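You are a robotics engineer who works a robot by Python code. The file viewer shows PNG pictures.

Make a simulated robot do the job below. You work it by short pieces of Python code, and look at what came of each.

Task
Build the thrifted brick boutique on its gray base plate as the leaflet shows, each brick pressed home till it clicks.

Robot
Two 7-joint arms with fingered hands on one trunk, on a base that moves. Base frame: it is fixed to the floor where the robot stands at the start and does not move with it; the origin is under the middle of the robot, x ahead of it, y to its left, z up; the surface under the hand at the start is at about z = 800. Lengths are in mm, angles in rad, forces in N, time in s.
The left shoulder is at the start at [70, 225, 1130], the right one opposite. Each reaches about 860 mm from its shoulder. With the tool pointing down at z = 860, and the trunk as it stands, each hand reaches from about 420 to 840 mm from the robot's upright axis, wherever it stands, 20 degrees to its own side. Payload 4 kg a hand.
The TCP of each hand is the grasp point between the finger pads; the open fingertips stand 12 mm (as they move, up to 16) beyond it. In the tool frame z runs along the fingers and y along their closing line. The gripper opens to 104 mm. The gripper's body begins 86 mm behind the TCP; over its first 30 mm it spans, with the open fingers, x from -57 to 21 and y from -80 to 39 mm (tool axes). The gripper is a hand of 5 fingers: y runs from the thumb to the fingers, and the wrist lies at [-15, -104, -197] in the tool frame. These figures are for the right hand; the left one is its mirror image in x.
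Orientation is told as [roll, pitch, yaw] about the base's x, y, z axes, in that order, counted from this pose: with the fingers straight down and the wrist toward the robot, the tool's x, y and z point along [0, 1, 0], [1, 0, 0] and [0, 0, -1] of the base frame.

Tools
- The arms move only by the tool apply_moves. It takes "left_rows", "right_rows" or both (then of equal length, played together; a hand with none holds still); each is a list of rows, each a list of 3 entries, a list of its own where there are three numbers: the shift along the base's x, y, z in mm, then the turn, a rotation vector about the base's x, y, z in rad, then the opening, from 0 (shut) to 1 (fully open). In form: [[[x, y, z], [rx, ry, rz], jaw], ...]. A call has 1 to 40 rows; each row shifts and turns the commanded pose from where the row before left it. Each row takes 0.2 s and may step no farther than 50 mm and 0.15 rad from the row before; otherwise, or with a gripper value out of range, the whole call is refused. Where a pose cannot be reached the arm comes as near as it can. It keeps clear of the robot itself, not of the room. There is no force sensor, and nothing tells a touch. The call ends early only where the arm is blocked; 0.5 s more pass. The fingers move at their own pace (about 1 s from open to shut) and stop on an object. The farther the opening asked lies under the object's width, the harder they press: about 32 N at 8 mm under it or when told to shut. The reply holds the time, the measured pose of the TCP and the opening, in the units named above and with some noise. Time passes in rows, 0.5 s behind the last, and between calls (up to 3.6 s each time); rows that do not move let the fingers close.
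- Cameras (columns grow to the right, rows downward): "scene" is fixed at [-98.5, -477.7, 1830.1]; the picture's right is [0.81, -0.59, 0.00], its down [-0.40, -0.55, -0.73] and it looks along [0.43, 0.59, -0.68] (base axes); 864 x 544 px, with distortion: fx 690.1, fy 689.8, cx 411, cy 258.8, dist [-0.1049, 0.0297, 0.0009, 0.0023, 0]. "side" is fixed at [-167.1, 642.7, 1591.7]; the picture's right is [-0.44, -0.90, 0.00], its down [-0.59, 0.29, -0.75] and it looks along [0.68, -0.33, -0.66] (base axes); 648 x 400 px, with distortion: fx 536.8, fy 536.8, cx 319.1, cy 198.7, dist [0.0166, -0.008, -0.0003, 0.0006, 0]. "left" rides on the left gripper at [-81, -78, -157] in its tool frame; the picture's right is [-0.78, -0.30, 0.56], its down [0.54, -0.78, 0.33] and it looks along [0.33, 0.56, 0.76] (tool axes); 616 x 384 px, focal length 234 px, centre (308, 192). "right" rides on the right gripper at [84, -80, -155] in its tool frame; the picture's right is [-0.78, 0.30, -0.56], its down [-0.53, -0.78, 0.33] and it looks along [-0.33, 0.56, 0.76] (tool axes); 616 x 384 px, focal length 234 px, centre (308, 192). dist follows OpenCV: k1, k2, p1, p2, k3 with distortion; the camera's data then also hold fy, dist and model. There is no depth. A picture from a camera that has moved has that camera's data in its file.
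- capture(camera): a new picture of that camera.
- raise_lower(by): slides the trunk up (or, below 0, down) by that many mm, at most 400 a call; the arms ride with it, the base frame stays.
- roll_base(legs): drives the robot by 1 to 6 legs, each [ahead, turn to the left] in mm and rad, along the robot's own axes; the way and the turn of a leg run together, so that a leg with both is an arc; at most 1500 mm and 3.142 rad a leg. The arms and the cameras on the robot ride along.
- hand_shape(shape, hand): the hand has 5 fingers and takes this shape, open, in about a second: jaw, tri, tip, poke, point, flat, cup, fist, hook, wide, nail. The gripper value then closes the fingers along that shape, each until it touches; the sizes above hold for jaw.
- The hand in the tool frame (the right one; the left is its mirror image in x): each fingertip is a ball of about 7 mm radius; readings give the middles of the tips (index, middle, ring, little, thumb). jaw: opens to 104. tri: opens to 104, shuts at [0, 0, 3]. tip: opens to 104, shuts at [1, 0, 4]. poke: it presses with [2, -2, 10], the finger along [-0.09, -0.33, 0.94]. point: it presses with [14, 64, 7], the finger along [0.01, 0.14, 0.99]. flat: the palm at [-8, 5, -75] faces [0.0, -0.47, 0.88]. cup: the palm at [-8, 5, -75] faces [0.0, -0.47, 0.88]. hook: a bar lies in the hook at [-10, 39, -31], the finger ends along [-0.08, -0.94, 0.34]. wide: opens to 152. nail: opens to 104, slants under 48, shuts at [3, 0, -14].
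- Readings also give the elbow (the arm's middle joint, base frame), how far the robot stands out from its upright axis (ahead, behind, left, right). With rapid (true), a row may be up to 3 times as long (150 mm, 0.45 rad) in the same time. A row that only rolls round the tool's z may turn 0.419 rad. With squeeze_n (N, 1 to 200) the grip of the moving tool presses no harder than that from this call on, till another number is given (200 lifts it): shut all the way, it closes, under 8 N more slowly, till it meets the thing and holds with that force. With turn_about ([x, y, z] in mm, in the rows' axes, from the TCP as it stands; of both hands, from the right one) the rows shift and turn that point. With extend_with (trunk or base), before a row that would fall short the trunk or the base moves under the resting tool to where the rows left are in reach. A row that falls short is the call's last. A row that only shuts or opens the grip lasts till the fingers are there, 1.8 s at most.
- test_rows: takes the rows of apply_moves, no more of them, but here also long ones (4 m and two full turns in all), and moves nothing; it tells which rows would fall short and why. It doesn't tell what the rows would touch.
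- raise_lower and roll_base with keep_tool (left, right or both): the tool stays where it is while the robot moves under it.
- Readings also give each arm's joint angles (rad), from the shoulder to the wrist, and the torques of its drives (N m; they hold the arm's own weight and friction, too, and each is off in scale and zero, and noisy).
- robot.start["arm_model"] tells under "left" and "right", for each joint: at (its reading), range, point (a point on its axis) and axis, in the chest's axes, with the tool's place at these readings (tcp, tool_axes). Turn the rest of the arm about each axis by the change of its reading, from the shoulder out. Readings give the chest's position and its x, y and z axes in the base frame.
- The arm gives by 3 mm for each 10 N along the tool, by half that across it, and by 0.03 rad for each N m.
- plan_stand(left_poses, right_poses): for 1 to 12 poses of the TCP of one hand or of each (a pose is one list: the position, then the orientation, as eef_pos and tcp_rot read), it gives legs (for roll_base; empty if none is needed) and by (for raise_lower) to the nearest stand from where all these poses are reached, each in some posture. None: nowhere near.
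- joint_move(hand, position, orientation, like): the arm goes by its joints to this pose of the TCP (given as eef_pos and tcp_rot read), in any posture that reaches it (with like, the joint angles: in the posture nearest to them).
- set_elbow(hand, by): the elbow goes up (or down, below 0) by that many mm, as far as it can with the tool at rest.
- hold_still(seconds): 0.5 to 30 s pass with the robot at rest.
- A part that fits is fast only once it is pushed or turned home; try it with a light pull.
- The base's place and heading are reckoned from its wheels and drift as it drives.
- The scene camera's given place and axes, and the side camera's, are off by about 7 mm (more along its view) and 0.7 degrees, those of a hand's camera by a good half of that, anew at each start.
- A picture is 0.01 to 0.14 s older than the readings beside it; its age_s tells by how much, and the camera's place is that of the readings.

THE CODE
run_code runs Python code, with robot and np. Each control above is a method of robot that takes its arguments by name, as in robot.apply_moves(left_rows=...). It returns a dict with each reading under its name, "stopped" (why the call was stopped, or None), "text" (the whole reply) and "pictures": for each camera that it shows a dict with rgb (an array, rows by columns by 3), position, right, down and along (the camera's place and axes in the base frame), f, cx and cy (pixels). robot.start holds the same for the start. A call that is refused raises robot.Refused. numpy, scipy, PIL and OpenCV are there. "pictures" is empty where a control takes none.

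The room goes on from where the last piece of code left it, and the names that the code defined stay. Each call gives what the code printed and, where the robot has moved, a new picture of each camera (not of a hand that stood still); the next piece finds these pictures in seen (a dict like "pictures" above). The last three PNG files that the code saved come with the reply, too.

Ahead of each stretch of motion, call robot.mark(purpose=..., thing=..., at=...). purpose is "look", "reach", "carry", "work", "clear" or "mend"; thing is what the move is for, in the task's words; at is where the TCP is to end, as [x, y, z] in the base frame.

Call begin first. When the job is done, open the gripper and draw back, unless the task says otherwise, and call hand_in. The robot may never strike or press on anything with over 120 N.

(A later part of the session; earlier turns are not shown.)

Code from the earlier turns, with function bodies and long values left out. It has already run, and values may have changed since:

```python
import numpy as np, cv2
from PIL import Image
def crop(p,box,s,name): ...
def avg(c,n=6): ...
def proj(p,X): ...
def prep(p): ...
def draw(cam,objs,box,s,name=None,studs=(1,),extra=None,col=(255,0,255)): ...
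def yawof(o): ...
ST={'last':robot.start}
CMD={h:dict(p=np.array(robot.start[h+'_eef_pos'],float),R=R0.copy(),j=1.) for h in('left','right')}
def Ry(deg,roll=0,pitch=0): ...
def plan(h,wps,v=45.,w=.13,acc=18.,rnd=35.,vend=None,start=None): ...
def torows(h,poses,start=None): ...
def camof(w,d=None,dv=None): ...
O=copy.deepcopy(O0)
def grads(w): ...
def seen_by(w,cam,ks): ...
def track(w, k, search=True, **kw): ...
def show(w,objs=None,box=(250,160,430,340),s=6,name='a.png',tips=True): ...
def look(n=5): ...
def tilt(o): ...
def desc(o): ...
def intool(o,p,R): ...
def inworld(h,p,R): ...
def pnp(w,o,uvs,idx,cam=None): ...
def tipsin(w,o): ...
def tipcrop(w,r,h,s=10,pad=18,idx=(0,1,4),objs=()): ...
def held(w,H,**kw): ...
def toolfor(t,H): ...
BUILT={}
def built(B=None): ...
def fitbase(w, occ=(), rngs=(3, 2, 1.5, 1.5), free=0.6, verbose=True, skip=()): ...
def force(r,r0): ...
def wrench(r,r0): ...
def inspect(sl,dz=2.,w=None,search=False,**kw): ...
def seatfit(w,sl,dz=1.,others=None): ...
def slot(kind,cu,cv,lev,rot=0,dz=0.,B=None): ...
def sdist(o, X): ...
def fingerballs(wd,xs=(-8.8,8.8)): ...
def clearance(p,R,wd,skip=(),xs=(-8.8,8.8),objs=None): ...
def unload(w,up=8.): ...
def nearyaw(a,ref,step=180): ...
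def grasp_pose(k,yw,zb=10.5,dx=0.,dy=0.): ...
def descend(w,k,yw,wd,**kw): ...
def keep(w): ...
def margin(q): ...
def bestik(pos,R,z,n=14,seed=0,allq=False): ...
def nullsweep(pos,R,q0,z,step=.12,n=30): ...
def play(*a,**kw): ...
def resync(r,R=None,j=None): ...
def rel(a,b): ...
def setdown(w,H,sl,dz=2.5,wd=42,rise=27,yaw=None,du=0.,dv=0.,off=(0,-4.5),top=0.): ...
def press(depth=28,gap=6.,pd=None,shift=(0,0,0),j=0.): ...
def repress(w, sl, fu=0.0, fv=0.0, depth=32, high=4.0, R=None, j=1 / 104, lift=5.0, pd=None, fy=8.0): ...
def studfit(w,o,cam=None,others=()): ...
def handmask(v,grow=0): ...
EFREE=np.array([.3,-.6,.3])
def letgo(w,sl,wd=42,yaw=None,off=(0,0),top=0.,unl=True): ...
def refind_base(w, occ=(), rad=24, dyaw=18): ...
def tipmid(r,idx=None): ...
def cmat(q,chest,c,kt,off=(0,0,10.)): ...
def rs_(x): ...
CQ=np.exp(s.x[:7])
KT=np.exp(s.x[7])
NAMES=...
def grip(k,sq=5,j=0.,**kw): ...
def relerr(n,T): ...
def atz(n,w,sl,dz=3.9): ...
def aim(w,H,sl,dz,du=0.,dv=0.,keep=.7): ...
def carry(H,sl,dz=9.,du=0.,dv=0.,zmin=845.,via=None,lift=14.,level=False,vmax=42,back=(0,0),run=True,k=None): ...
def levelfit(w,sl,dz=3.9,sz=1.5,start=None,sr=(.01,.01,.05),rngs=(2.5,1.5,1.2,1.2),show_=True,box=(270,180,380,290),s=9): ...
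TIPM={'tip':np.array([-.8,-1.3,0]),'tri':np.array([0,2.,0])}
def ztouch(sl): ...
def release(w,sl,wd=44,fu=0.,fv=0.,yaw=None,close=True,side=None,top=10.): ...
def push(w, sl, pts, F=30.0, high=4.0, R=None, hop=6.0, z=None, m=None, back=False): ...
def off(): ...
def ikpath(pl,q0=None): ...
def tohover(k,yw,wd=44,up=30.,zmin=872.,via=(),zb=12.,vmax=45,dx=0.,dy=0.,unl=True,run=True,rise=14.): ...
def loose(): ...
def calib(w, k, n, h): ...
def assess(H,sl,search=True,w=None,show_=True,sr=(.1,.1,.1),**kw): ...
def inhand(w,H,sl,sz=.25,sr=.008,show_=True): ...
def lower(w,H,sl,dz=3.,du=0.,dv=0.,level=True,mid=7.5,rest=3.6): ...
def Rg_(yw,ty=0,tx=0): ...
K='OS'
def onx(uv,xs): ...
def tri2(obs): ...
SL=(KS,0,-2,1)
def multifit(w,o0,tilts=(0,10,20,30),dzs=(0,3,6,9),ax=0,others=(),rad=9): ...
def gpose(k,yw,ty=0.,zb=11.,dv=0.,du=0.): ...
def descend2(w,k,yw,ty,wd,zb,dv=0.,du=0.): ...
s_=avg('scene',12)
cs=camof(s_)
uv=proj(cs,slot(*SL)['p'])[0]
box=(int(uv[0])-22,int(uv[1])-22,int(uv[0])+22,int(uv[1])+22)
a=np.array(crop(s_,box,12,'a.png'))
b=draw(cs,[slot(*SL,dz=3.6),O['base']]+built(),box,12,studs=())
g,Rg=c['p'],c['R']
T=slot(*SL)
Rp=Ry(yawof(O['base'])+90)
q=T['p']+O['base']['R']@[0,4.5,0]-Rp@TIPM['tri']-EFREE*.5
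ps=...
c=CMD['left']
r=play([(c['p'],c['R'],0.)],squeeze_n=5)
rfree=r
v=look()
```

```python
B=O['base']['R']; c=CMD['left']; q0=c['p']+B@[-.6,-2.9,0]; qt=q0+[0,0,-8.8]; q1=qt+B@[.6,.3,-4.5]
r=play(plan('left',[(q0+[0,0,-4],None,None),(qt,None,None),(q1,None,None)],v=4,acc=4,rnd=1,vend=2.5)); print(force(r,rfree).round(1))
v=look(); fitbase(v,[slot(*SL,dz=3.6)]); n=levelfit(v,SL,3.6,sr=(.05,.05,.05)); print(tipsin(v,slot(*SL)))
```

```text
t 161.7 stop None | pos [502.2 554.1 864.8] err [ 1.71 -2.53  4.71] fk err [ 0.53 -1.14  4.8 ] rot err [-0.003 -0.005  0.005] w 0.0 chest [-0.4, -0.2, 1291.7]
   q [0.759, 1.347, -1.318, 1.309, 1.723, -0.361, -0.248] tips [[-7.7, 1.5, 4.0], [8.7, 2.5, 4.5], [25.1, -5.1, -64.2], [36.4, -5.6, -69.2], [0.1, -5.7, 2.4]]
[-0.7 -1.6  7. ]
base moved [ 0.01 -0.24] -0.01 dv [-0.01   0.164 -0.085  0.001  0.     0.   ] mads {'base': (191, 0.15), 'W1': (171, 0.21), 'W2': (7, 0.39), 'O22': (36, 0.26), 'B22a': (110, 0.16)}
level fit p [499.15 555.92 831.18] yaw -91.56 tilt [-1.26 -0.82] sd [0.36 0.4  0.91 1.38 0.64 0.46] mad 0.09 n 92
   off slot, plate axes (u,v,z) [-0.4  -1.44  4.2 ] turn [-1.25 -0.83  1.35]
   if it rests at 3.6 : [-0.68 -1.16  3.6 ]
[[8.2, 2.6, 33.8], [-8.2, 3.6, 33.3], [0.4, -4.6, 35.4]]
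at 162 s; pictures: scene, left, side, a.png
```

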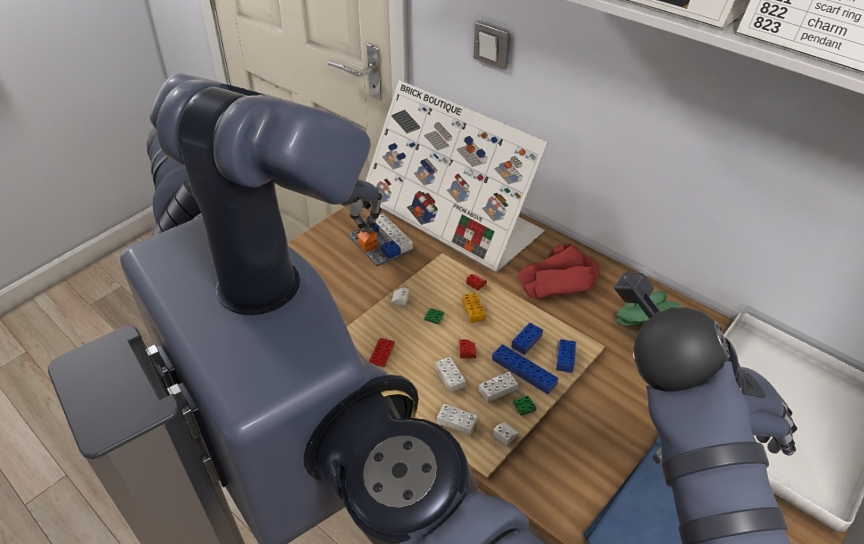

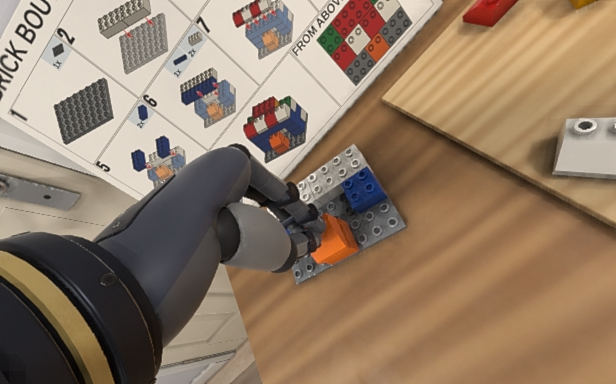

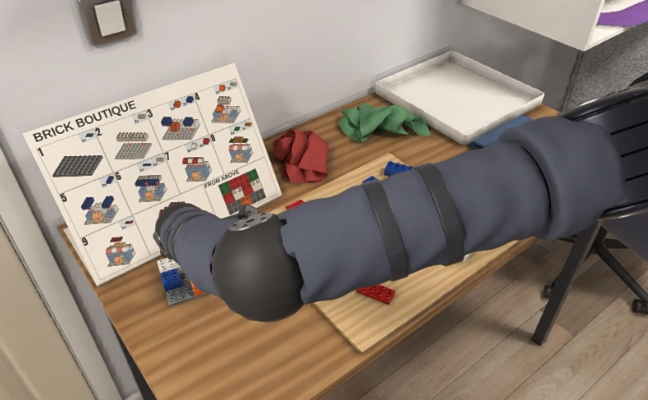

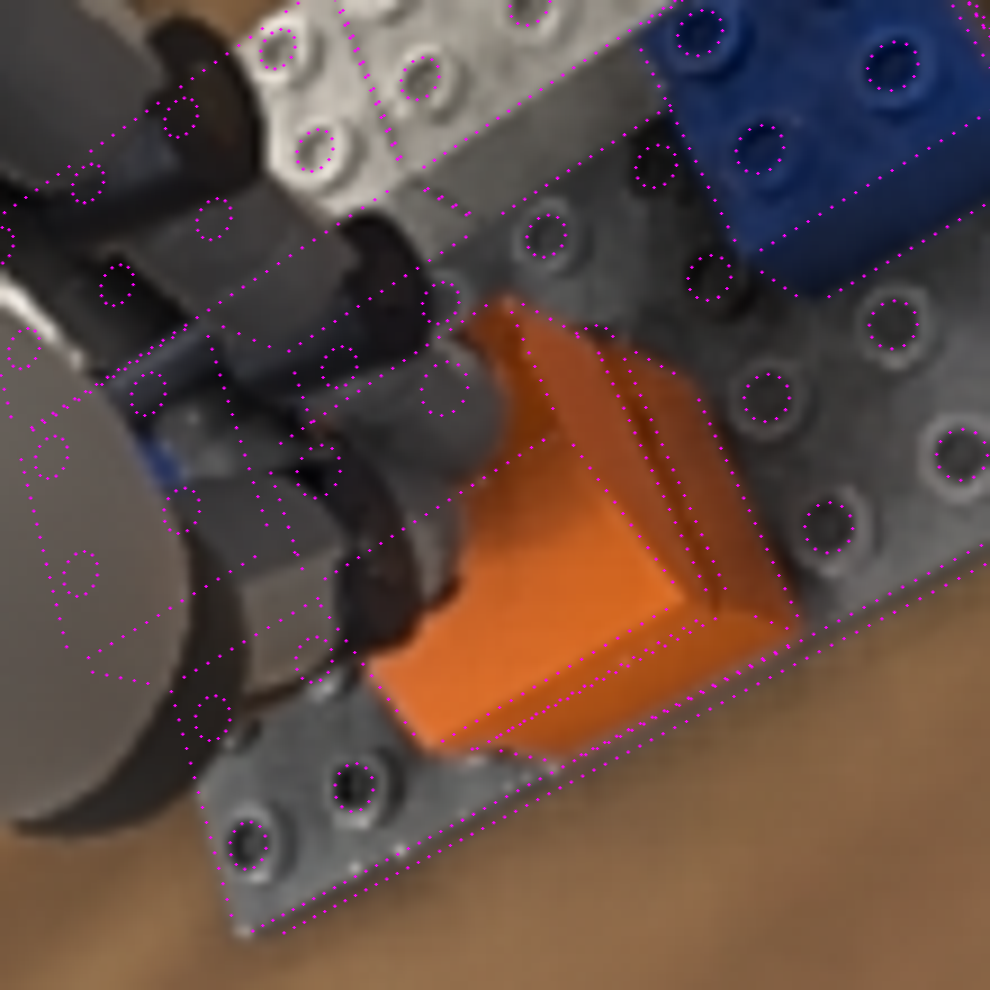

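```python
q2=CMD['left']['p']+B@[.2,2.4,.8]
r=play([(q2,CMD['left']['R'],0.)]); print(force(r,rfree).round(1))
v=look(); fitbase(v,[slot(*SL,dz=3.6)]); n=levelfit(v,SL,3.6,sr=(.05,.05,.05)); print(tipsin(v,slot(*SL)))
```

```text
t 162.3 stop None | pos [503.  555.9 863.6] err [ 0.12 -0.41  2.71] fk err [-0.27 -1.46  3.88] rot err [-0.003 -0.005  0.005] w 0.0 chest [-0.7, 0.2, 1291.6]
   q [0.763, 1.342, -1.318, 1.306, 1.714, -0.365, -0.239] tips [[-7.4, 1.3, 3.1], [8.7, 2.5, 4.5], [25.1, -5.1, -64.2], [36.4, -5.6, -69.2], [0.7, -5.6, 2.8]]
[-1.3 -0.5  6.1]
base moved [-0.1   0.02] 0.01 dv [ 0.069 -0.014  0.201  0.001  0.001 -0.   ] mads {'base': (190, 0.15), 'W1': (172, 0.2), 'W2': (7, 0.42), 'O22': (36, 0.25), 'B22a': (110, 0.15)}
level fit p [499.18 555.79 831.85] yaw -91.60 tilt [-0.69 -0.75] sd [0.35 0.35 0.88 1.22 0.61 0.44] mad 0.10 n 96
   off slot, plate axes (u,v,z) [-0.26 -1.31  4.87] turn [-0.68 -0.76  1.31]
   if it rests at 3.6 : [-0.85 -0.73  3.6 ]
[[8.2, 3.6, 34.6], [-7.9, 4.8, 33.1], [0.1, -3.3, 34.8]]
at 162 s; pictures: scene, side, a.png
```

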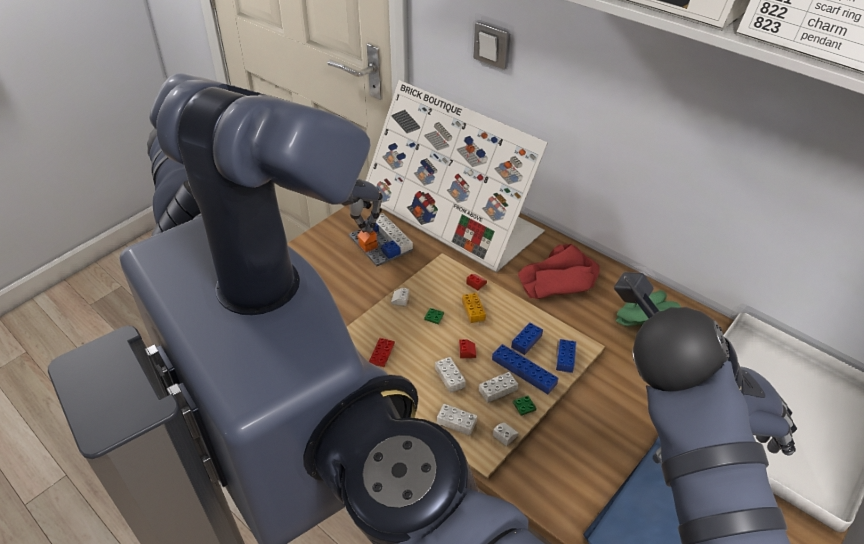

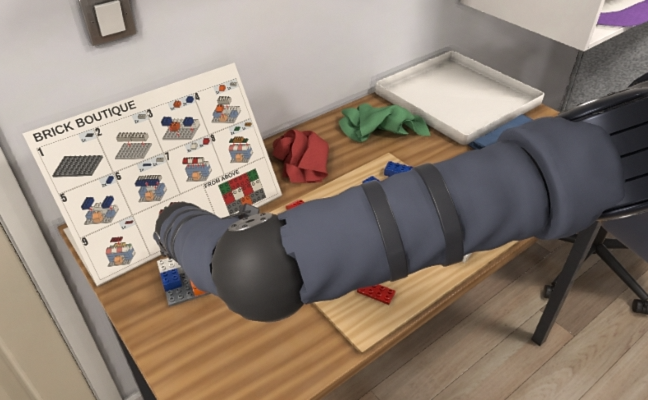

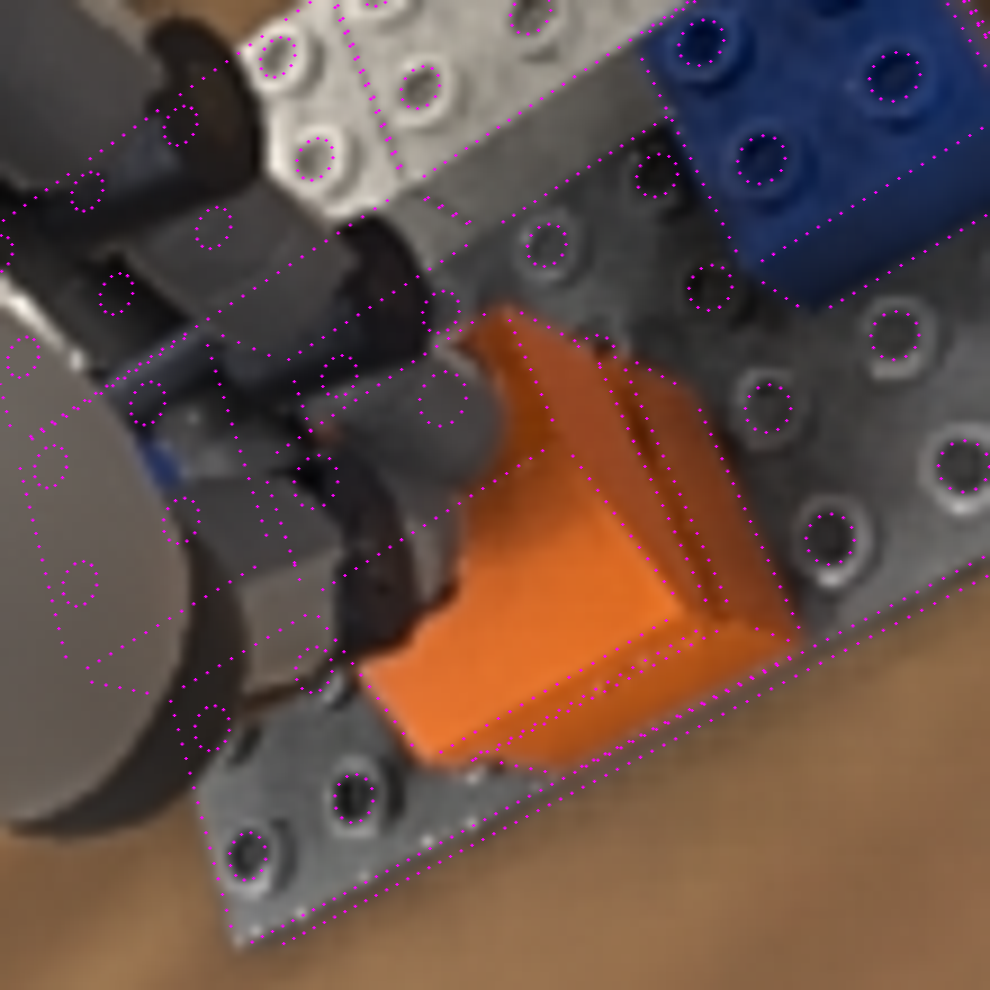

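```python
q3=q2+B@[0,-2.2,-11]
r=play(plan('left',[(q3,None,None)],v=6,acc=5,vend=4)); print(force(r,rfree).round(1))
v=look(); fitbase(v,[slot(*SL,dz=2)]); n=levelfit(v,SL,2.,sr=(.08,.08,.05),sz=3); print(tipsin(v,slot(*SL)))
```

```text
t 163.2 stop None | pos [504.3 554.3 863.5] err [ 3.62 -2.12 13.61] fk err [ 2.83 -2.95 11.15] rot err [-0.003 -0.02   0.01 ] w 0.0 chest [-1.1, -2.8, 1291.2]
   q [0.747, 1.335, -1.309, 1.292, 1.742, -0.347, -0.267] tips [[-7.9, 0.1, 3.2], [9.3, 1.4, 2.9], [25.1, -5.1, -64.2], [36.4, -5.6, -69.2], [1.4, -7.5, 3.0]]
[ 0.1 -1.9 21.9]
base moved [-0.16 -0.34] 0.06 dv [0.114 0.238 1.061 0.001 0.001 0.   ] mads {'base': (192, 0.16), 'W1': (167, 0.19), 'W2': (6, 0.61), 'O22': (36, 0.31), 'B22a': (111, 0.17)}
level fit p [498.8  555.39 831.73] yaw -91.40 tilt [-0.92 -0.87] sd [0.42 0.41 1.12 1.34 0.6  0.44] mad 0.06 n 95
   off slot, plate axes (u,v,z) [-0.23 -1.51  4.76] turn [-0.91 -0.88  1.44]
   if it rests at 2.0 : [-1.53 -0.25  2.  ]
[[9.0, 3.5, 33.8], [-8.2, 4.7, 34.1], [-0.3, -4.2, 33.8]]
at 163 s; pictures: scene, side, a.png
```

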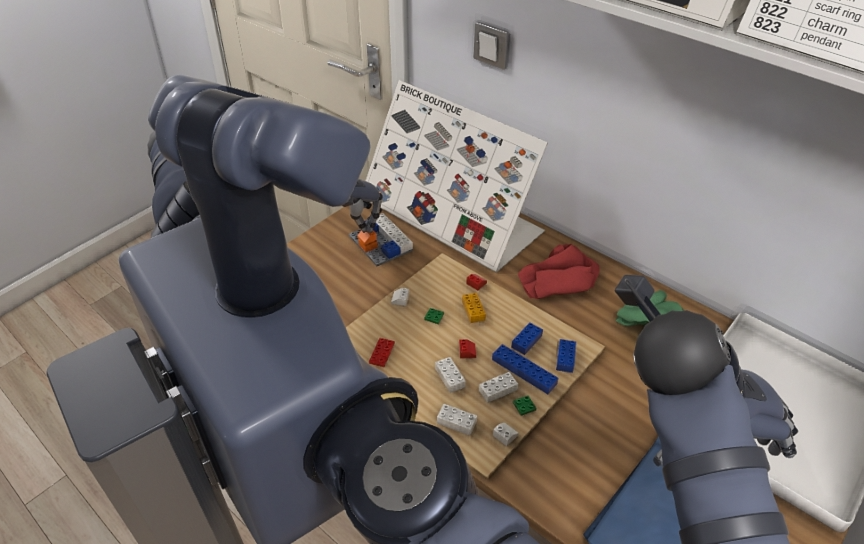

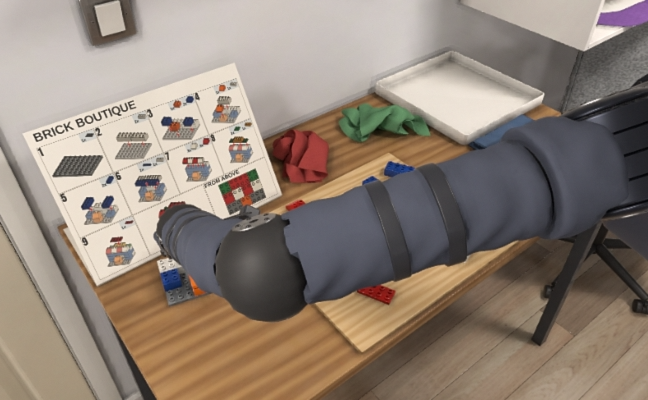

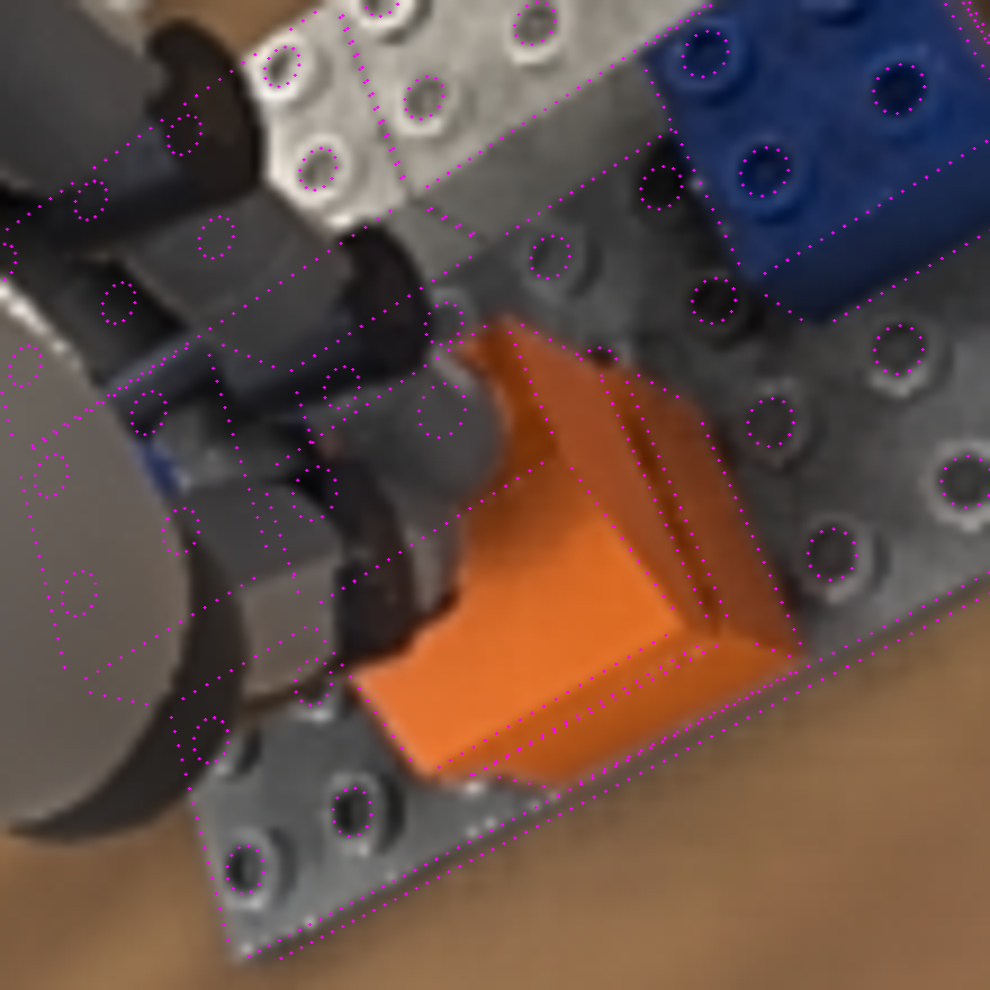

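```python
robot.mark(purpose='mend',thing=NAMES[K],at=[float(a) for a in qt])
qa=qt+B@[0,1.5,0]; qb=qt+B@[0,-5.5,2.]
r=play([((q3+qa)/2,CMD['left']['R'],0.),(qa+[0,0,.5],CMD['left']['R'],0.),(qa+[0,0,3],CMD['left']['R'],0.),(qb+[0,0,.5],CMD['left']['R'],0.),(qb,CMD['left']['R'],0.)]); rfree=r
v=look(); fitbase(v,[slot(*SL,dz=4)]); n=levelfit(v,SL,4.4,sr=(.02,.02,.05)); print(tipsin(v,slot(*SL)))
```

```text
t 164.5 stop None | pos [494.  556.5 866.5] err [-0.73 -1.02 -0.09] fk err [-0.81 -1.69  0.49] rot err [-0.002  0.001  0.004] w 0.0 chest [-0.4, 0.4, 1290.9]
   q [0.747, 1.37, -1.312, 1.339, 1.709, -0.36, -0.229] tips [[-8.2, 2.4, 3.3], [9.6, 2.2, 3.8], [25.1, -5.1, -64.2], [36.4, -5.6, -69.2], [0.2, -6.1, 2.7]]
base moved [-0.16 -0.02] -0.0 dv [0.108 0.012 0.632 0.001 0.    0.   ] mads {'base': (173, 0.15), 'W1': (169, 0.22), 'W2': (10, 0.47), 'O22': (36, 0.25), 'B22a': (109, 0.15)}
level fit p [499.16 555.67 831.15] yaw -91.92 tilt [ 0.18 -0.59] sd [0.38 0.5  1.12 0.97 0.63 0.48] mad 0.06 n 87
   off slot, plate axes (u,v,z) [-0.55 -1.01  4.18] turn [ 0.19 -0.58  0.93]
   if it rests at 4.4 : [-0.45 -1.12  4.4 ]
[[7.8, -3.8, 36.9], [-10.0, -4.0, 36.4], [-0.6, -12.3, 37.5]]
at 165 s; pictures: scene, right, left, side, a.png
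```

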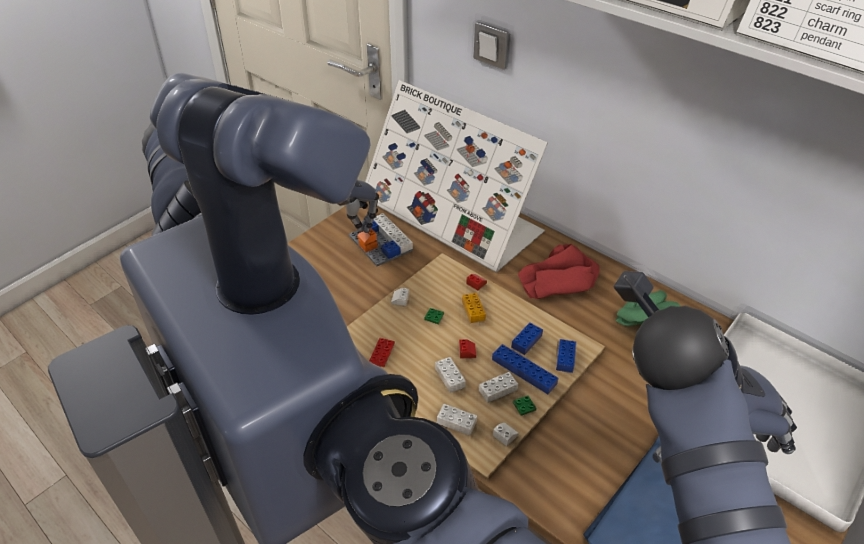

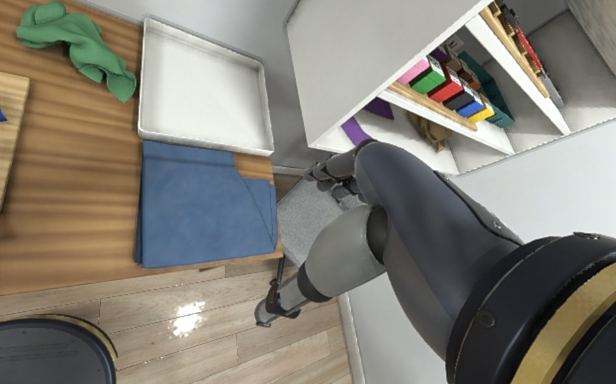

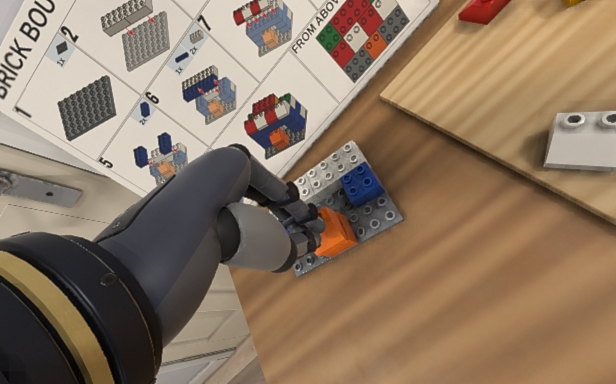

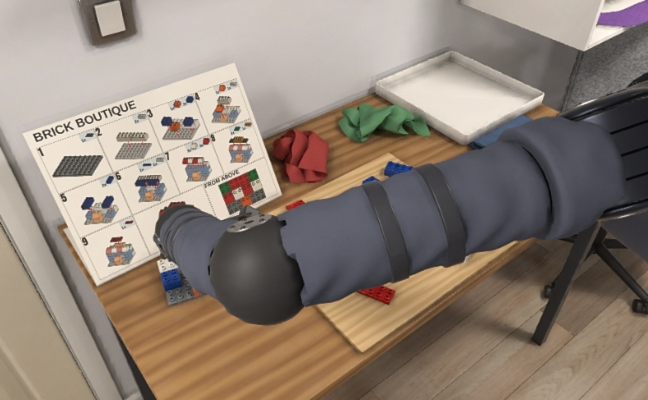

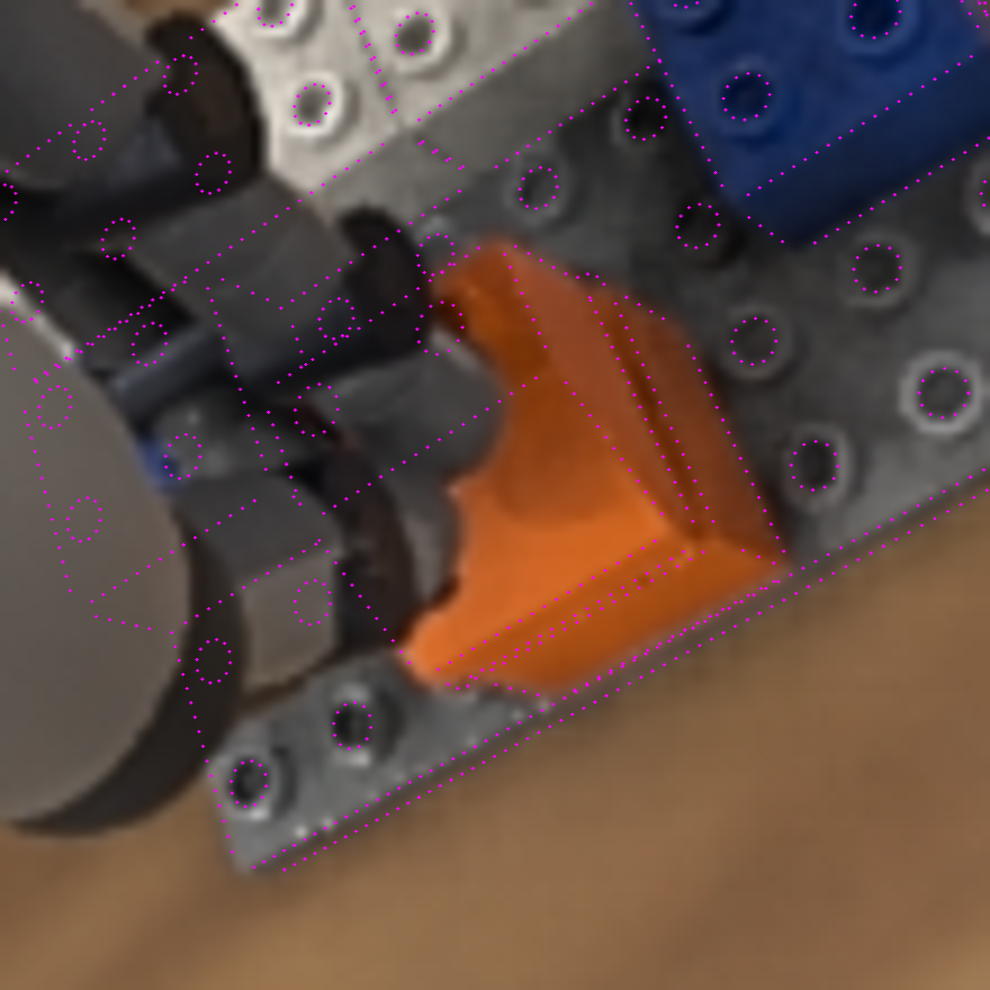

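```python
R_=CMD['left']['R']; qc=qb+B@[.8,0,-4.7]; qd=qc+B@[.2,2.4,0]
r=play([(qc,R_,0.),((qc+qd)/2,R_,0.),(qd,R_,0.)]); print(force(r,rfree).round(1))
v=look(); fitbase(v,[slot(*SL,dz=4)]); n=levelfit(v,SL,4.,sr=(.04,.04,.05)); print(tipsin(v,slot(*SL)))
```

```text
t 165.4 stop None | pos [497.5 554.7 862.6] err [ 0.42 -1.7   0.71] fk err [-0.05 -2.05  0.6 ] rot err [0.    0.001 0.004] w 0.0 chest [-0.3, 0.1, 1290.9]
   q [0.745, 1.354, -1.312, 1.323, 1.707, -0.356, -0.23] tips [[-8.2, 2.4, 3.3], [9.6, 2.2, 3.8], [25.1, -5.1, -64.2], [36.4, -5.6, -69.2], [0.2, -6.1, 2.7]]
[-0.6 -0.1  0.3]
base moved [0.31 0.04] -0.03 dv [-0.214 -0.026 -0.318  0.     0.     0.   ] mads {'base': (174, 0.17), 'W1': (165, 0.2), 'W2': (6, 0.45), 'O22': (36, 0.3), 'B22a': (110, 0.15)}
level fit p [499.55 555.67 831.02] yaw -91.96 tilt [ 0.31 -0.73] sd [0.43 0.59 1.25 1.48 0.69 0.5 ] mad 0.05 n 83
   off slot, plate axes (u,v,z) [-0.51 -0.93  4.04] turn [ 0.31 -0.73  0.91]
   if it rests at 4.0 : [-0.53 -0.91  4.  ]
[[9.1, -0.9, 32.3], [-8.7, -1.2, 31.8], [0.7, -9.5, 32.9]]
at 165 s; pictures: scene, left, side, a.png
```

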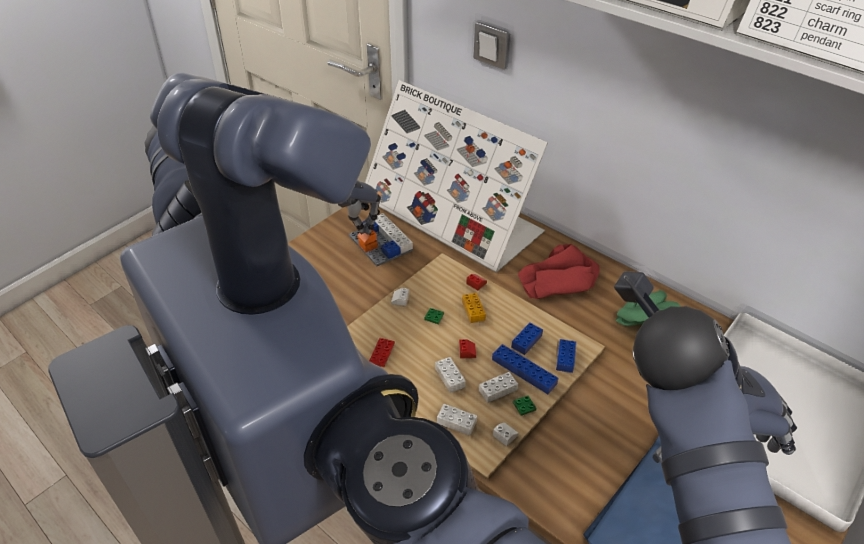

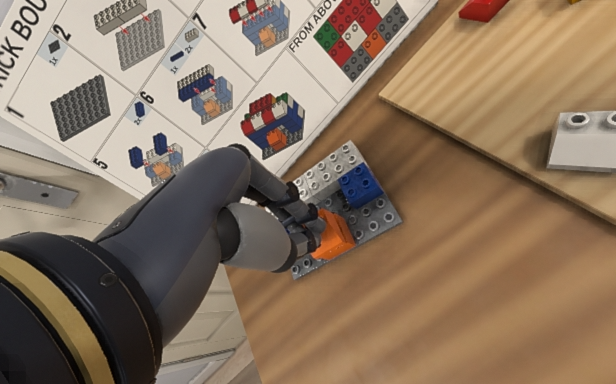

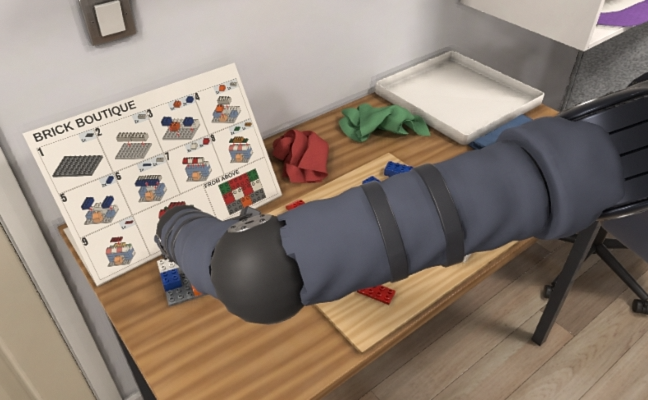

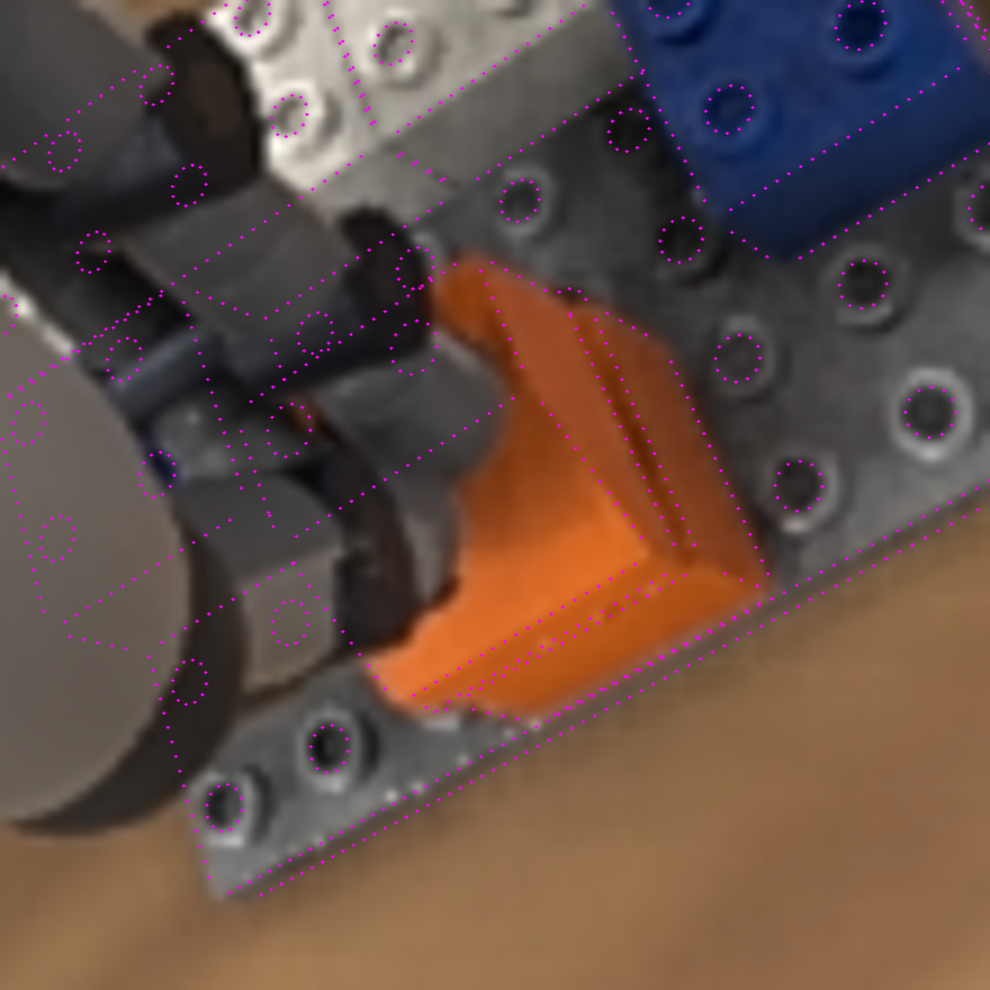

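```python
qe=qd+B@[0,1.4,-.8]
r=play([(qe,R_,0.)]); print(force(r,rfree).round(1))
v=look(); fitbase(v,[slot(*SL,dz=4)]); n=levelfit(v,SL,4.4,sr=(.04,.04,.05)); print(tipsin(v,slot(*SL)))
```

```text
t 165.9 stop None | pos [499.2 555.3 861. ] err [ 0.72 -1.03 -0.09] fk err [ 0.2  -2.3   0.36] rot err [-0.002 -0.001  0.004] w 0.0 chest [-0.3, 0.1, 1290.9]
   q [0.745, 1.347, -1.309, 1.314, 1.714, -0.36, -0.239] tips [[-8.2, 2.4, 3.3], [9.6, 2.2, 3.8], [25.1, -5.1, -64.2], [36.4, -5.6, -69.2], [0.2, -6.1, 2.7]]
[ 0.6  0.3 -0.3]
base moved [-0.02  0.3 ] 0.01 dv [ 0.014 -0.208  0.464 -0.     0.001 -0.   ] mads {'base': (176, 0.13), 'W1': (163, 0.21), 'W2': (5, 0.36), 'O22': (36, 0.25), 'B22a': (111, 0.14)}
level fit p [500.61 555.14 831.44] yaw -93.08 tilt [ 0.06 -0.3 ] sd [0.39 0.47 1.13 1.11 0.65 0.44] mad 0.06 n 86
   off slot, plate axes (u,v,z) [0.26 0.19 4.46] turn [ 0.05 -0.3  -0.21]
   if it rests at 4.4 : [0.23 0.22 4.4 ]
[[9.2, 0.8, 31.4], [-8.6, 0.5, 30.8], [0.8, -7.8, 31.9]]
at 166 s; pictures: scene, side, a.png
```

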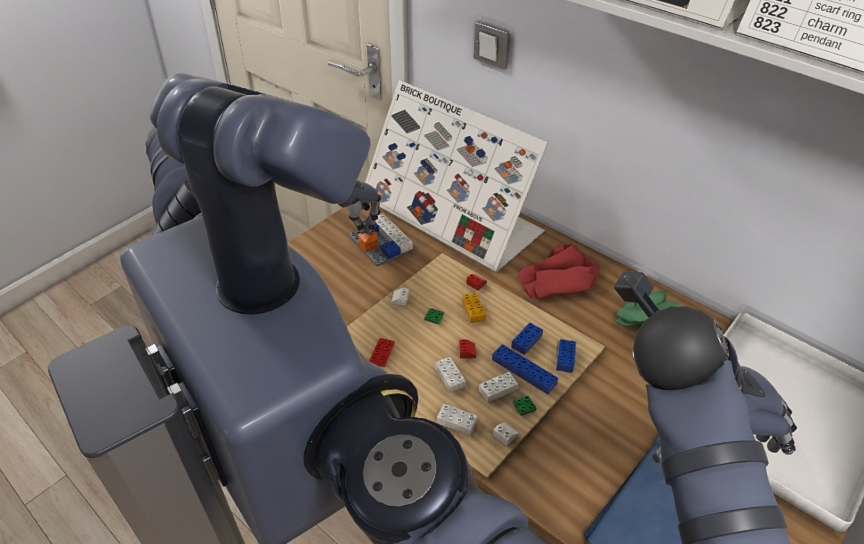

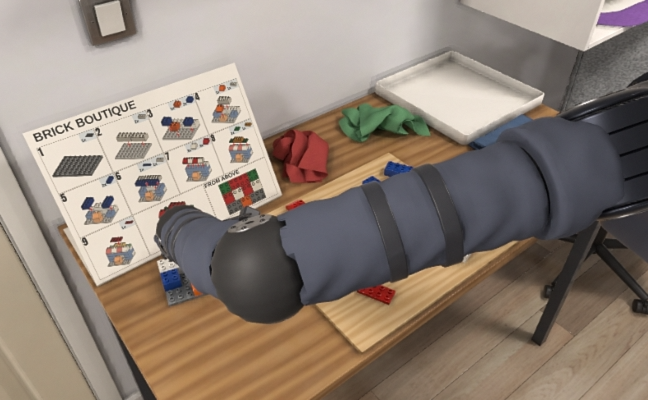

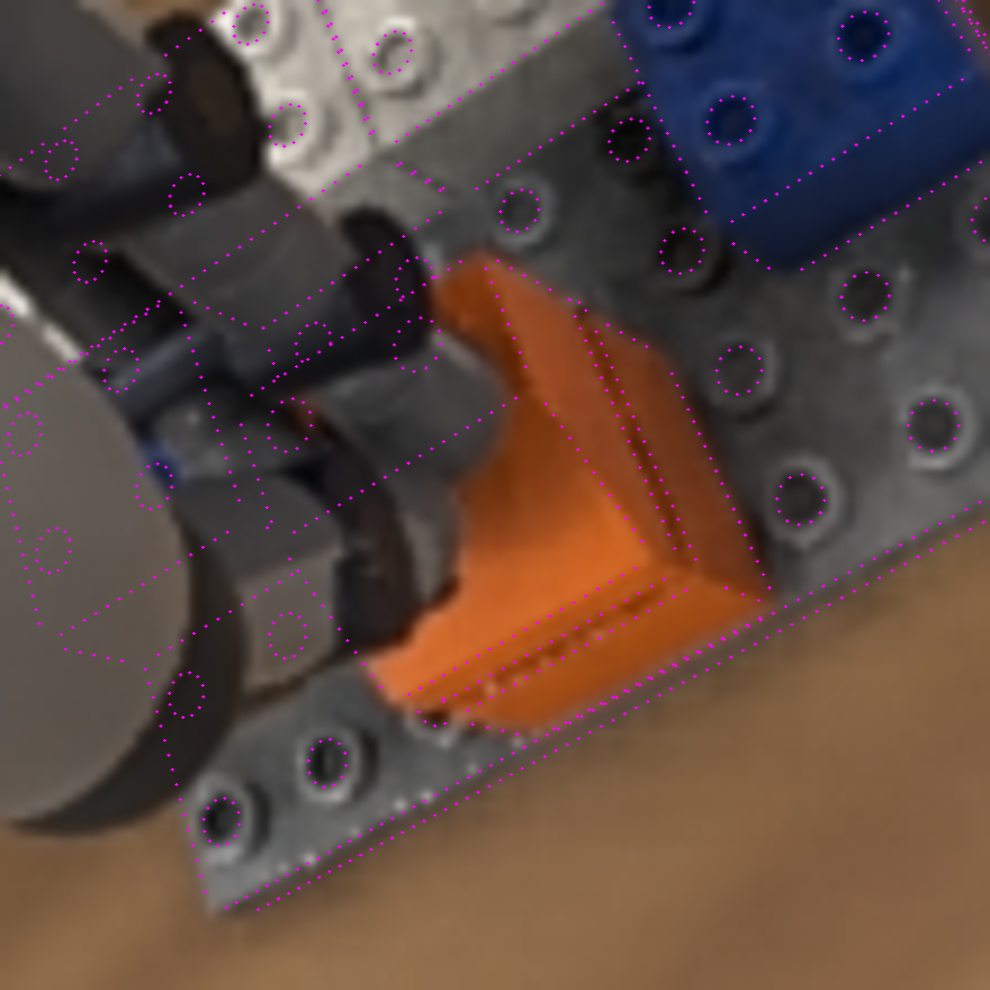

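```python
robot.mark(purpose='work',thing=NAMES[K],at=[float(a) for a in qt])
qf=qe+B@[0,-.3,5.5]; qg=qe+B@[-.3,4.2,5.]; q0=qg+[0,0,-5.8]
Cx=cmat(r['left_joint angles'],r['chest position'],CQ,KT)[2][:,2]; pd=-Cx/Cx[2]*[.9,1,1]; print(pd,q0)
ps=[(qf,R_,0.),(qg,R_,0.)]+plan('left',[(q0+[0,0,3.6],None,None),(q0+pd*24,None,None)],v=8,acc=5,rnd=1,vend=5,start=dict(p=qg,R=R_,j=0.))
r=play(ps); ST['touch']=q0; print(force(r,rfree).round(1))
v=look(); fitbase(v,[slot(*SL)]); n=levelfit(v,SL,0.,sr=(.06,.06,.05),sz=3); seatfit(v,SL); print(tipsin(v,slot(*SL)))
```

```text
[-0.415  0.047 -1.   ] [502.686 556.415 860.292]
t 167.6 stop None | pos [502.5 554.7 858.4] err [ 9.77 -2.84 22.11] fk err [ 7.75 -2.97 20.32] rot err [-0.004 -0.036  0.011] w 0.0 chest [-3.2, -3.2, 1291.7]
   q [0.705, 1.332, -1.281, 1.285, 1.777, -0.314, -0.305] tips [[-8.3, 1.2, 3.0], [9.6, 2.2, 3.8], [25.1, -5.1, -64.2], [36.4, -5.6, -69.2], [0.2, -6.1, 2.7]]
[ 3.9 -1.4 35.5]
base moved [-0.51  0.04] -0.03 dv [ 0.357 -0.031  2.198  0.     0.001  0.   ] mads {'base': (190, 0.13), 'W1': (166, 0.19), 'W2': (6, 0.41), 'O22': (37, 0.3), 'B22a': (112, 0.17)}
level fit p [499.52 555.07 828.14] yaw -93.12 tilt [-0.95 -0.81] sd [0.46 0.49 1.09 1.58 0.81 0.52] mad 0.08 n 91
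   off slot, plate axes (u,v,z) [ 0.42 -0.38  1.16] turn [-0.95 -0.81 -0.23]
   if it rests at 0.0 : [-0.13  0.19  0.  ]
   seat dz 0.44 tilt [-0.6 -0.4] mad 0.09 | level: dz 0.78 mad 0.08 n 91
[[9.3, 3.6, 30.2], [-8.6, 4.4, 29.4], [0.9, -3.8, 30.2]]
at 168 s; pictures: scene, right, left, side, a.png
```

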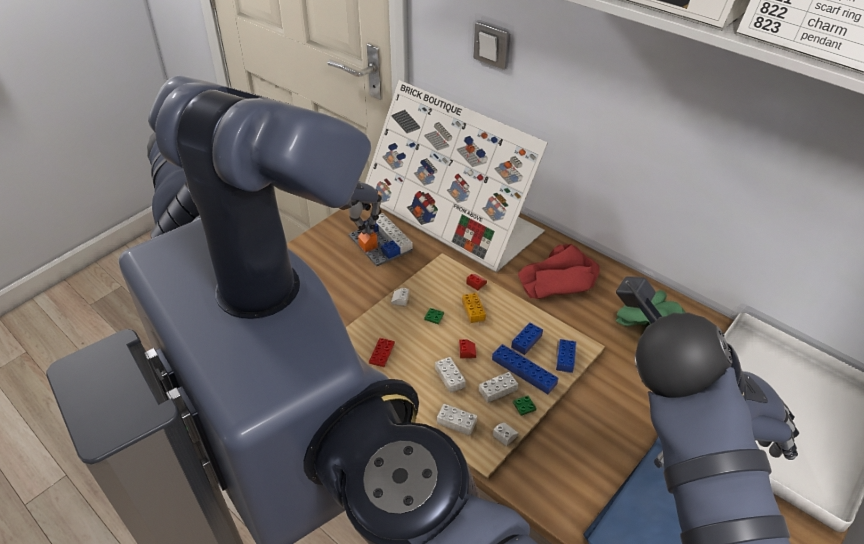

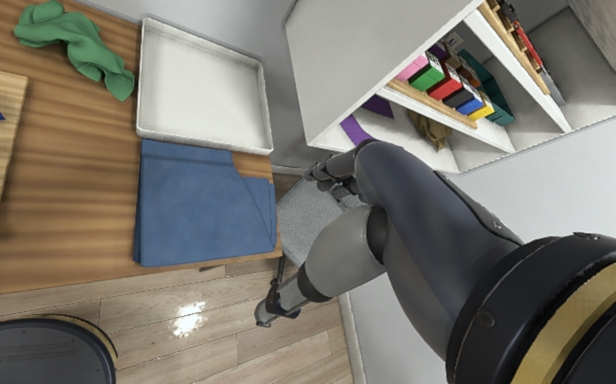

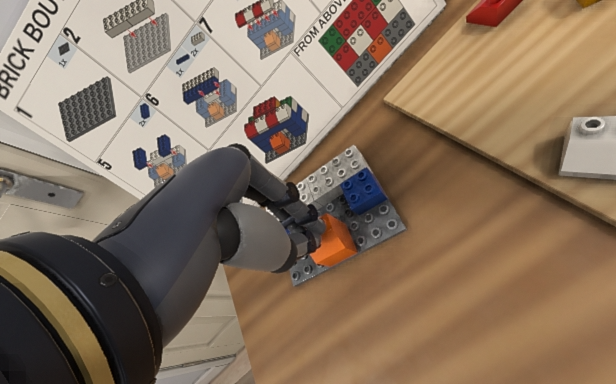

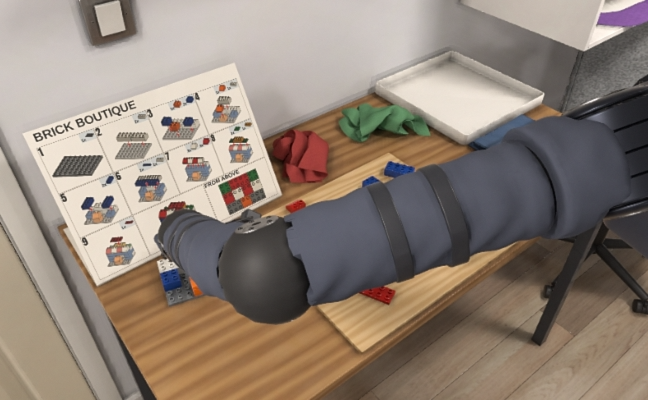

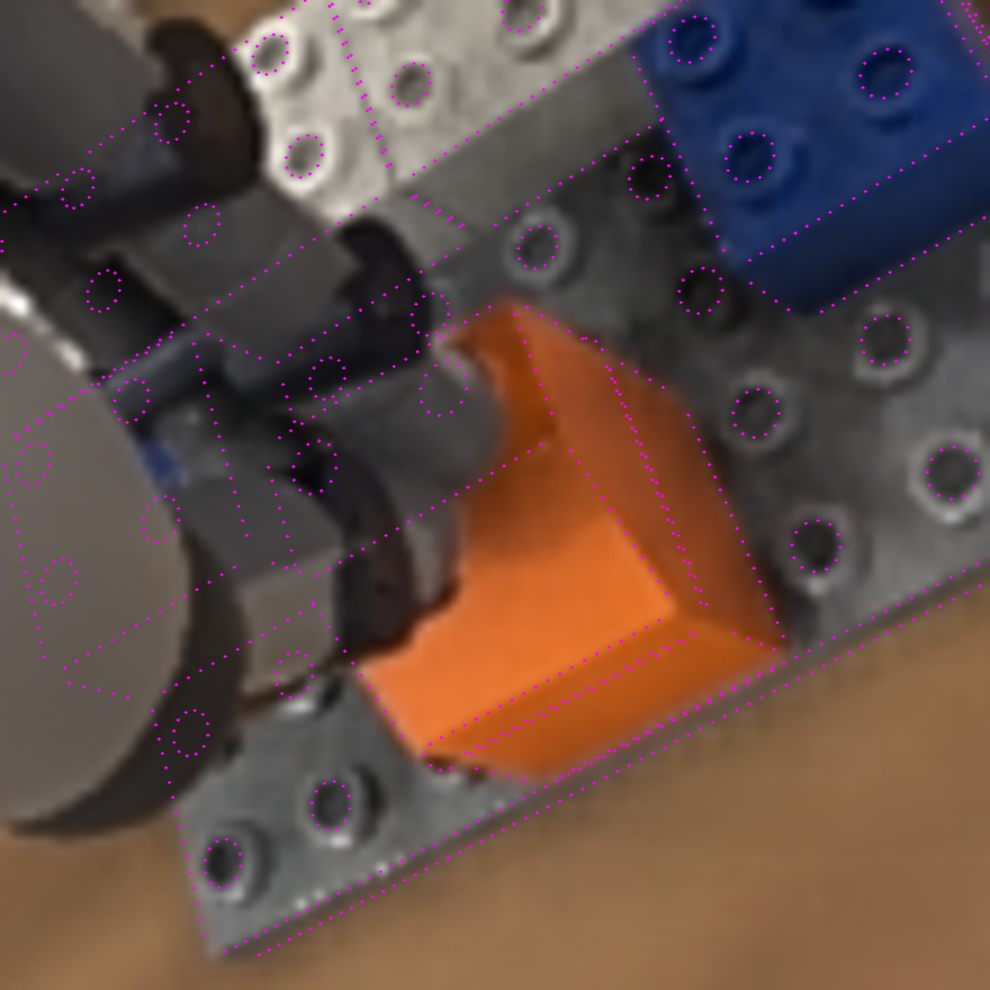

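```python
BUILT[K]=SL; O[K]['on']='plate'
K='W3'; YW=nearyaw(yawof(O[K])+90,-12)
r=tohover(K,YW,zmin=880)
v=look(); track(v,K); show(v,loose(),box=(220,130,420,330),s=5)
```

```text
rows 16 clear {} (True, np.float64(0.35), array([ 0.61,  0.88, -1.35,  2.13,  0.18, -1.14,  1.21]))
every row is in reach
t 171.3 stop None | pos [414.8 145.3 857.5] err [ 0.14 -1.3   1.45] fk err [-0.95 -1.01  1.54] rot err [-0.003 -0.003  0.004] w 42.1 chest [-0.7, 0.9, 1292.0]
   q [0.606, 0.874, -1.344, 2.136, 0.173, -1.154, 1.213] tips [[-9.5, 29.0, 4.2], [9.1, 29.5, 4.3], [24.8, -6.6, -55.4], [37.6, -8.1, -63.1], [0.7, -30.8, 2.8]]
n 1763 mad 0.186
W3 moved [0.04 0.09] 0.03 now [414.99 146.09 810.35] -101.71 dv [ 0.703 -0.001 -0.609  0.002 -0.003  0.001]
  mads {'W4': 0.18, 'W5': 0.21, 'B24a': 0.21, 'B24b': 0.17, 'B28': 0.23, 'G1': 0.22, 'G2': 0.14, 'RP': 0.05, 'RS1': 0.21, 'WS1': 0.33, 'WS2': 0.19, 'W3': 0.13}
at 171 s; pictures: scene, right, left, side, a.png
```

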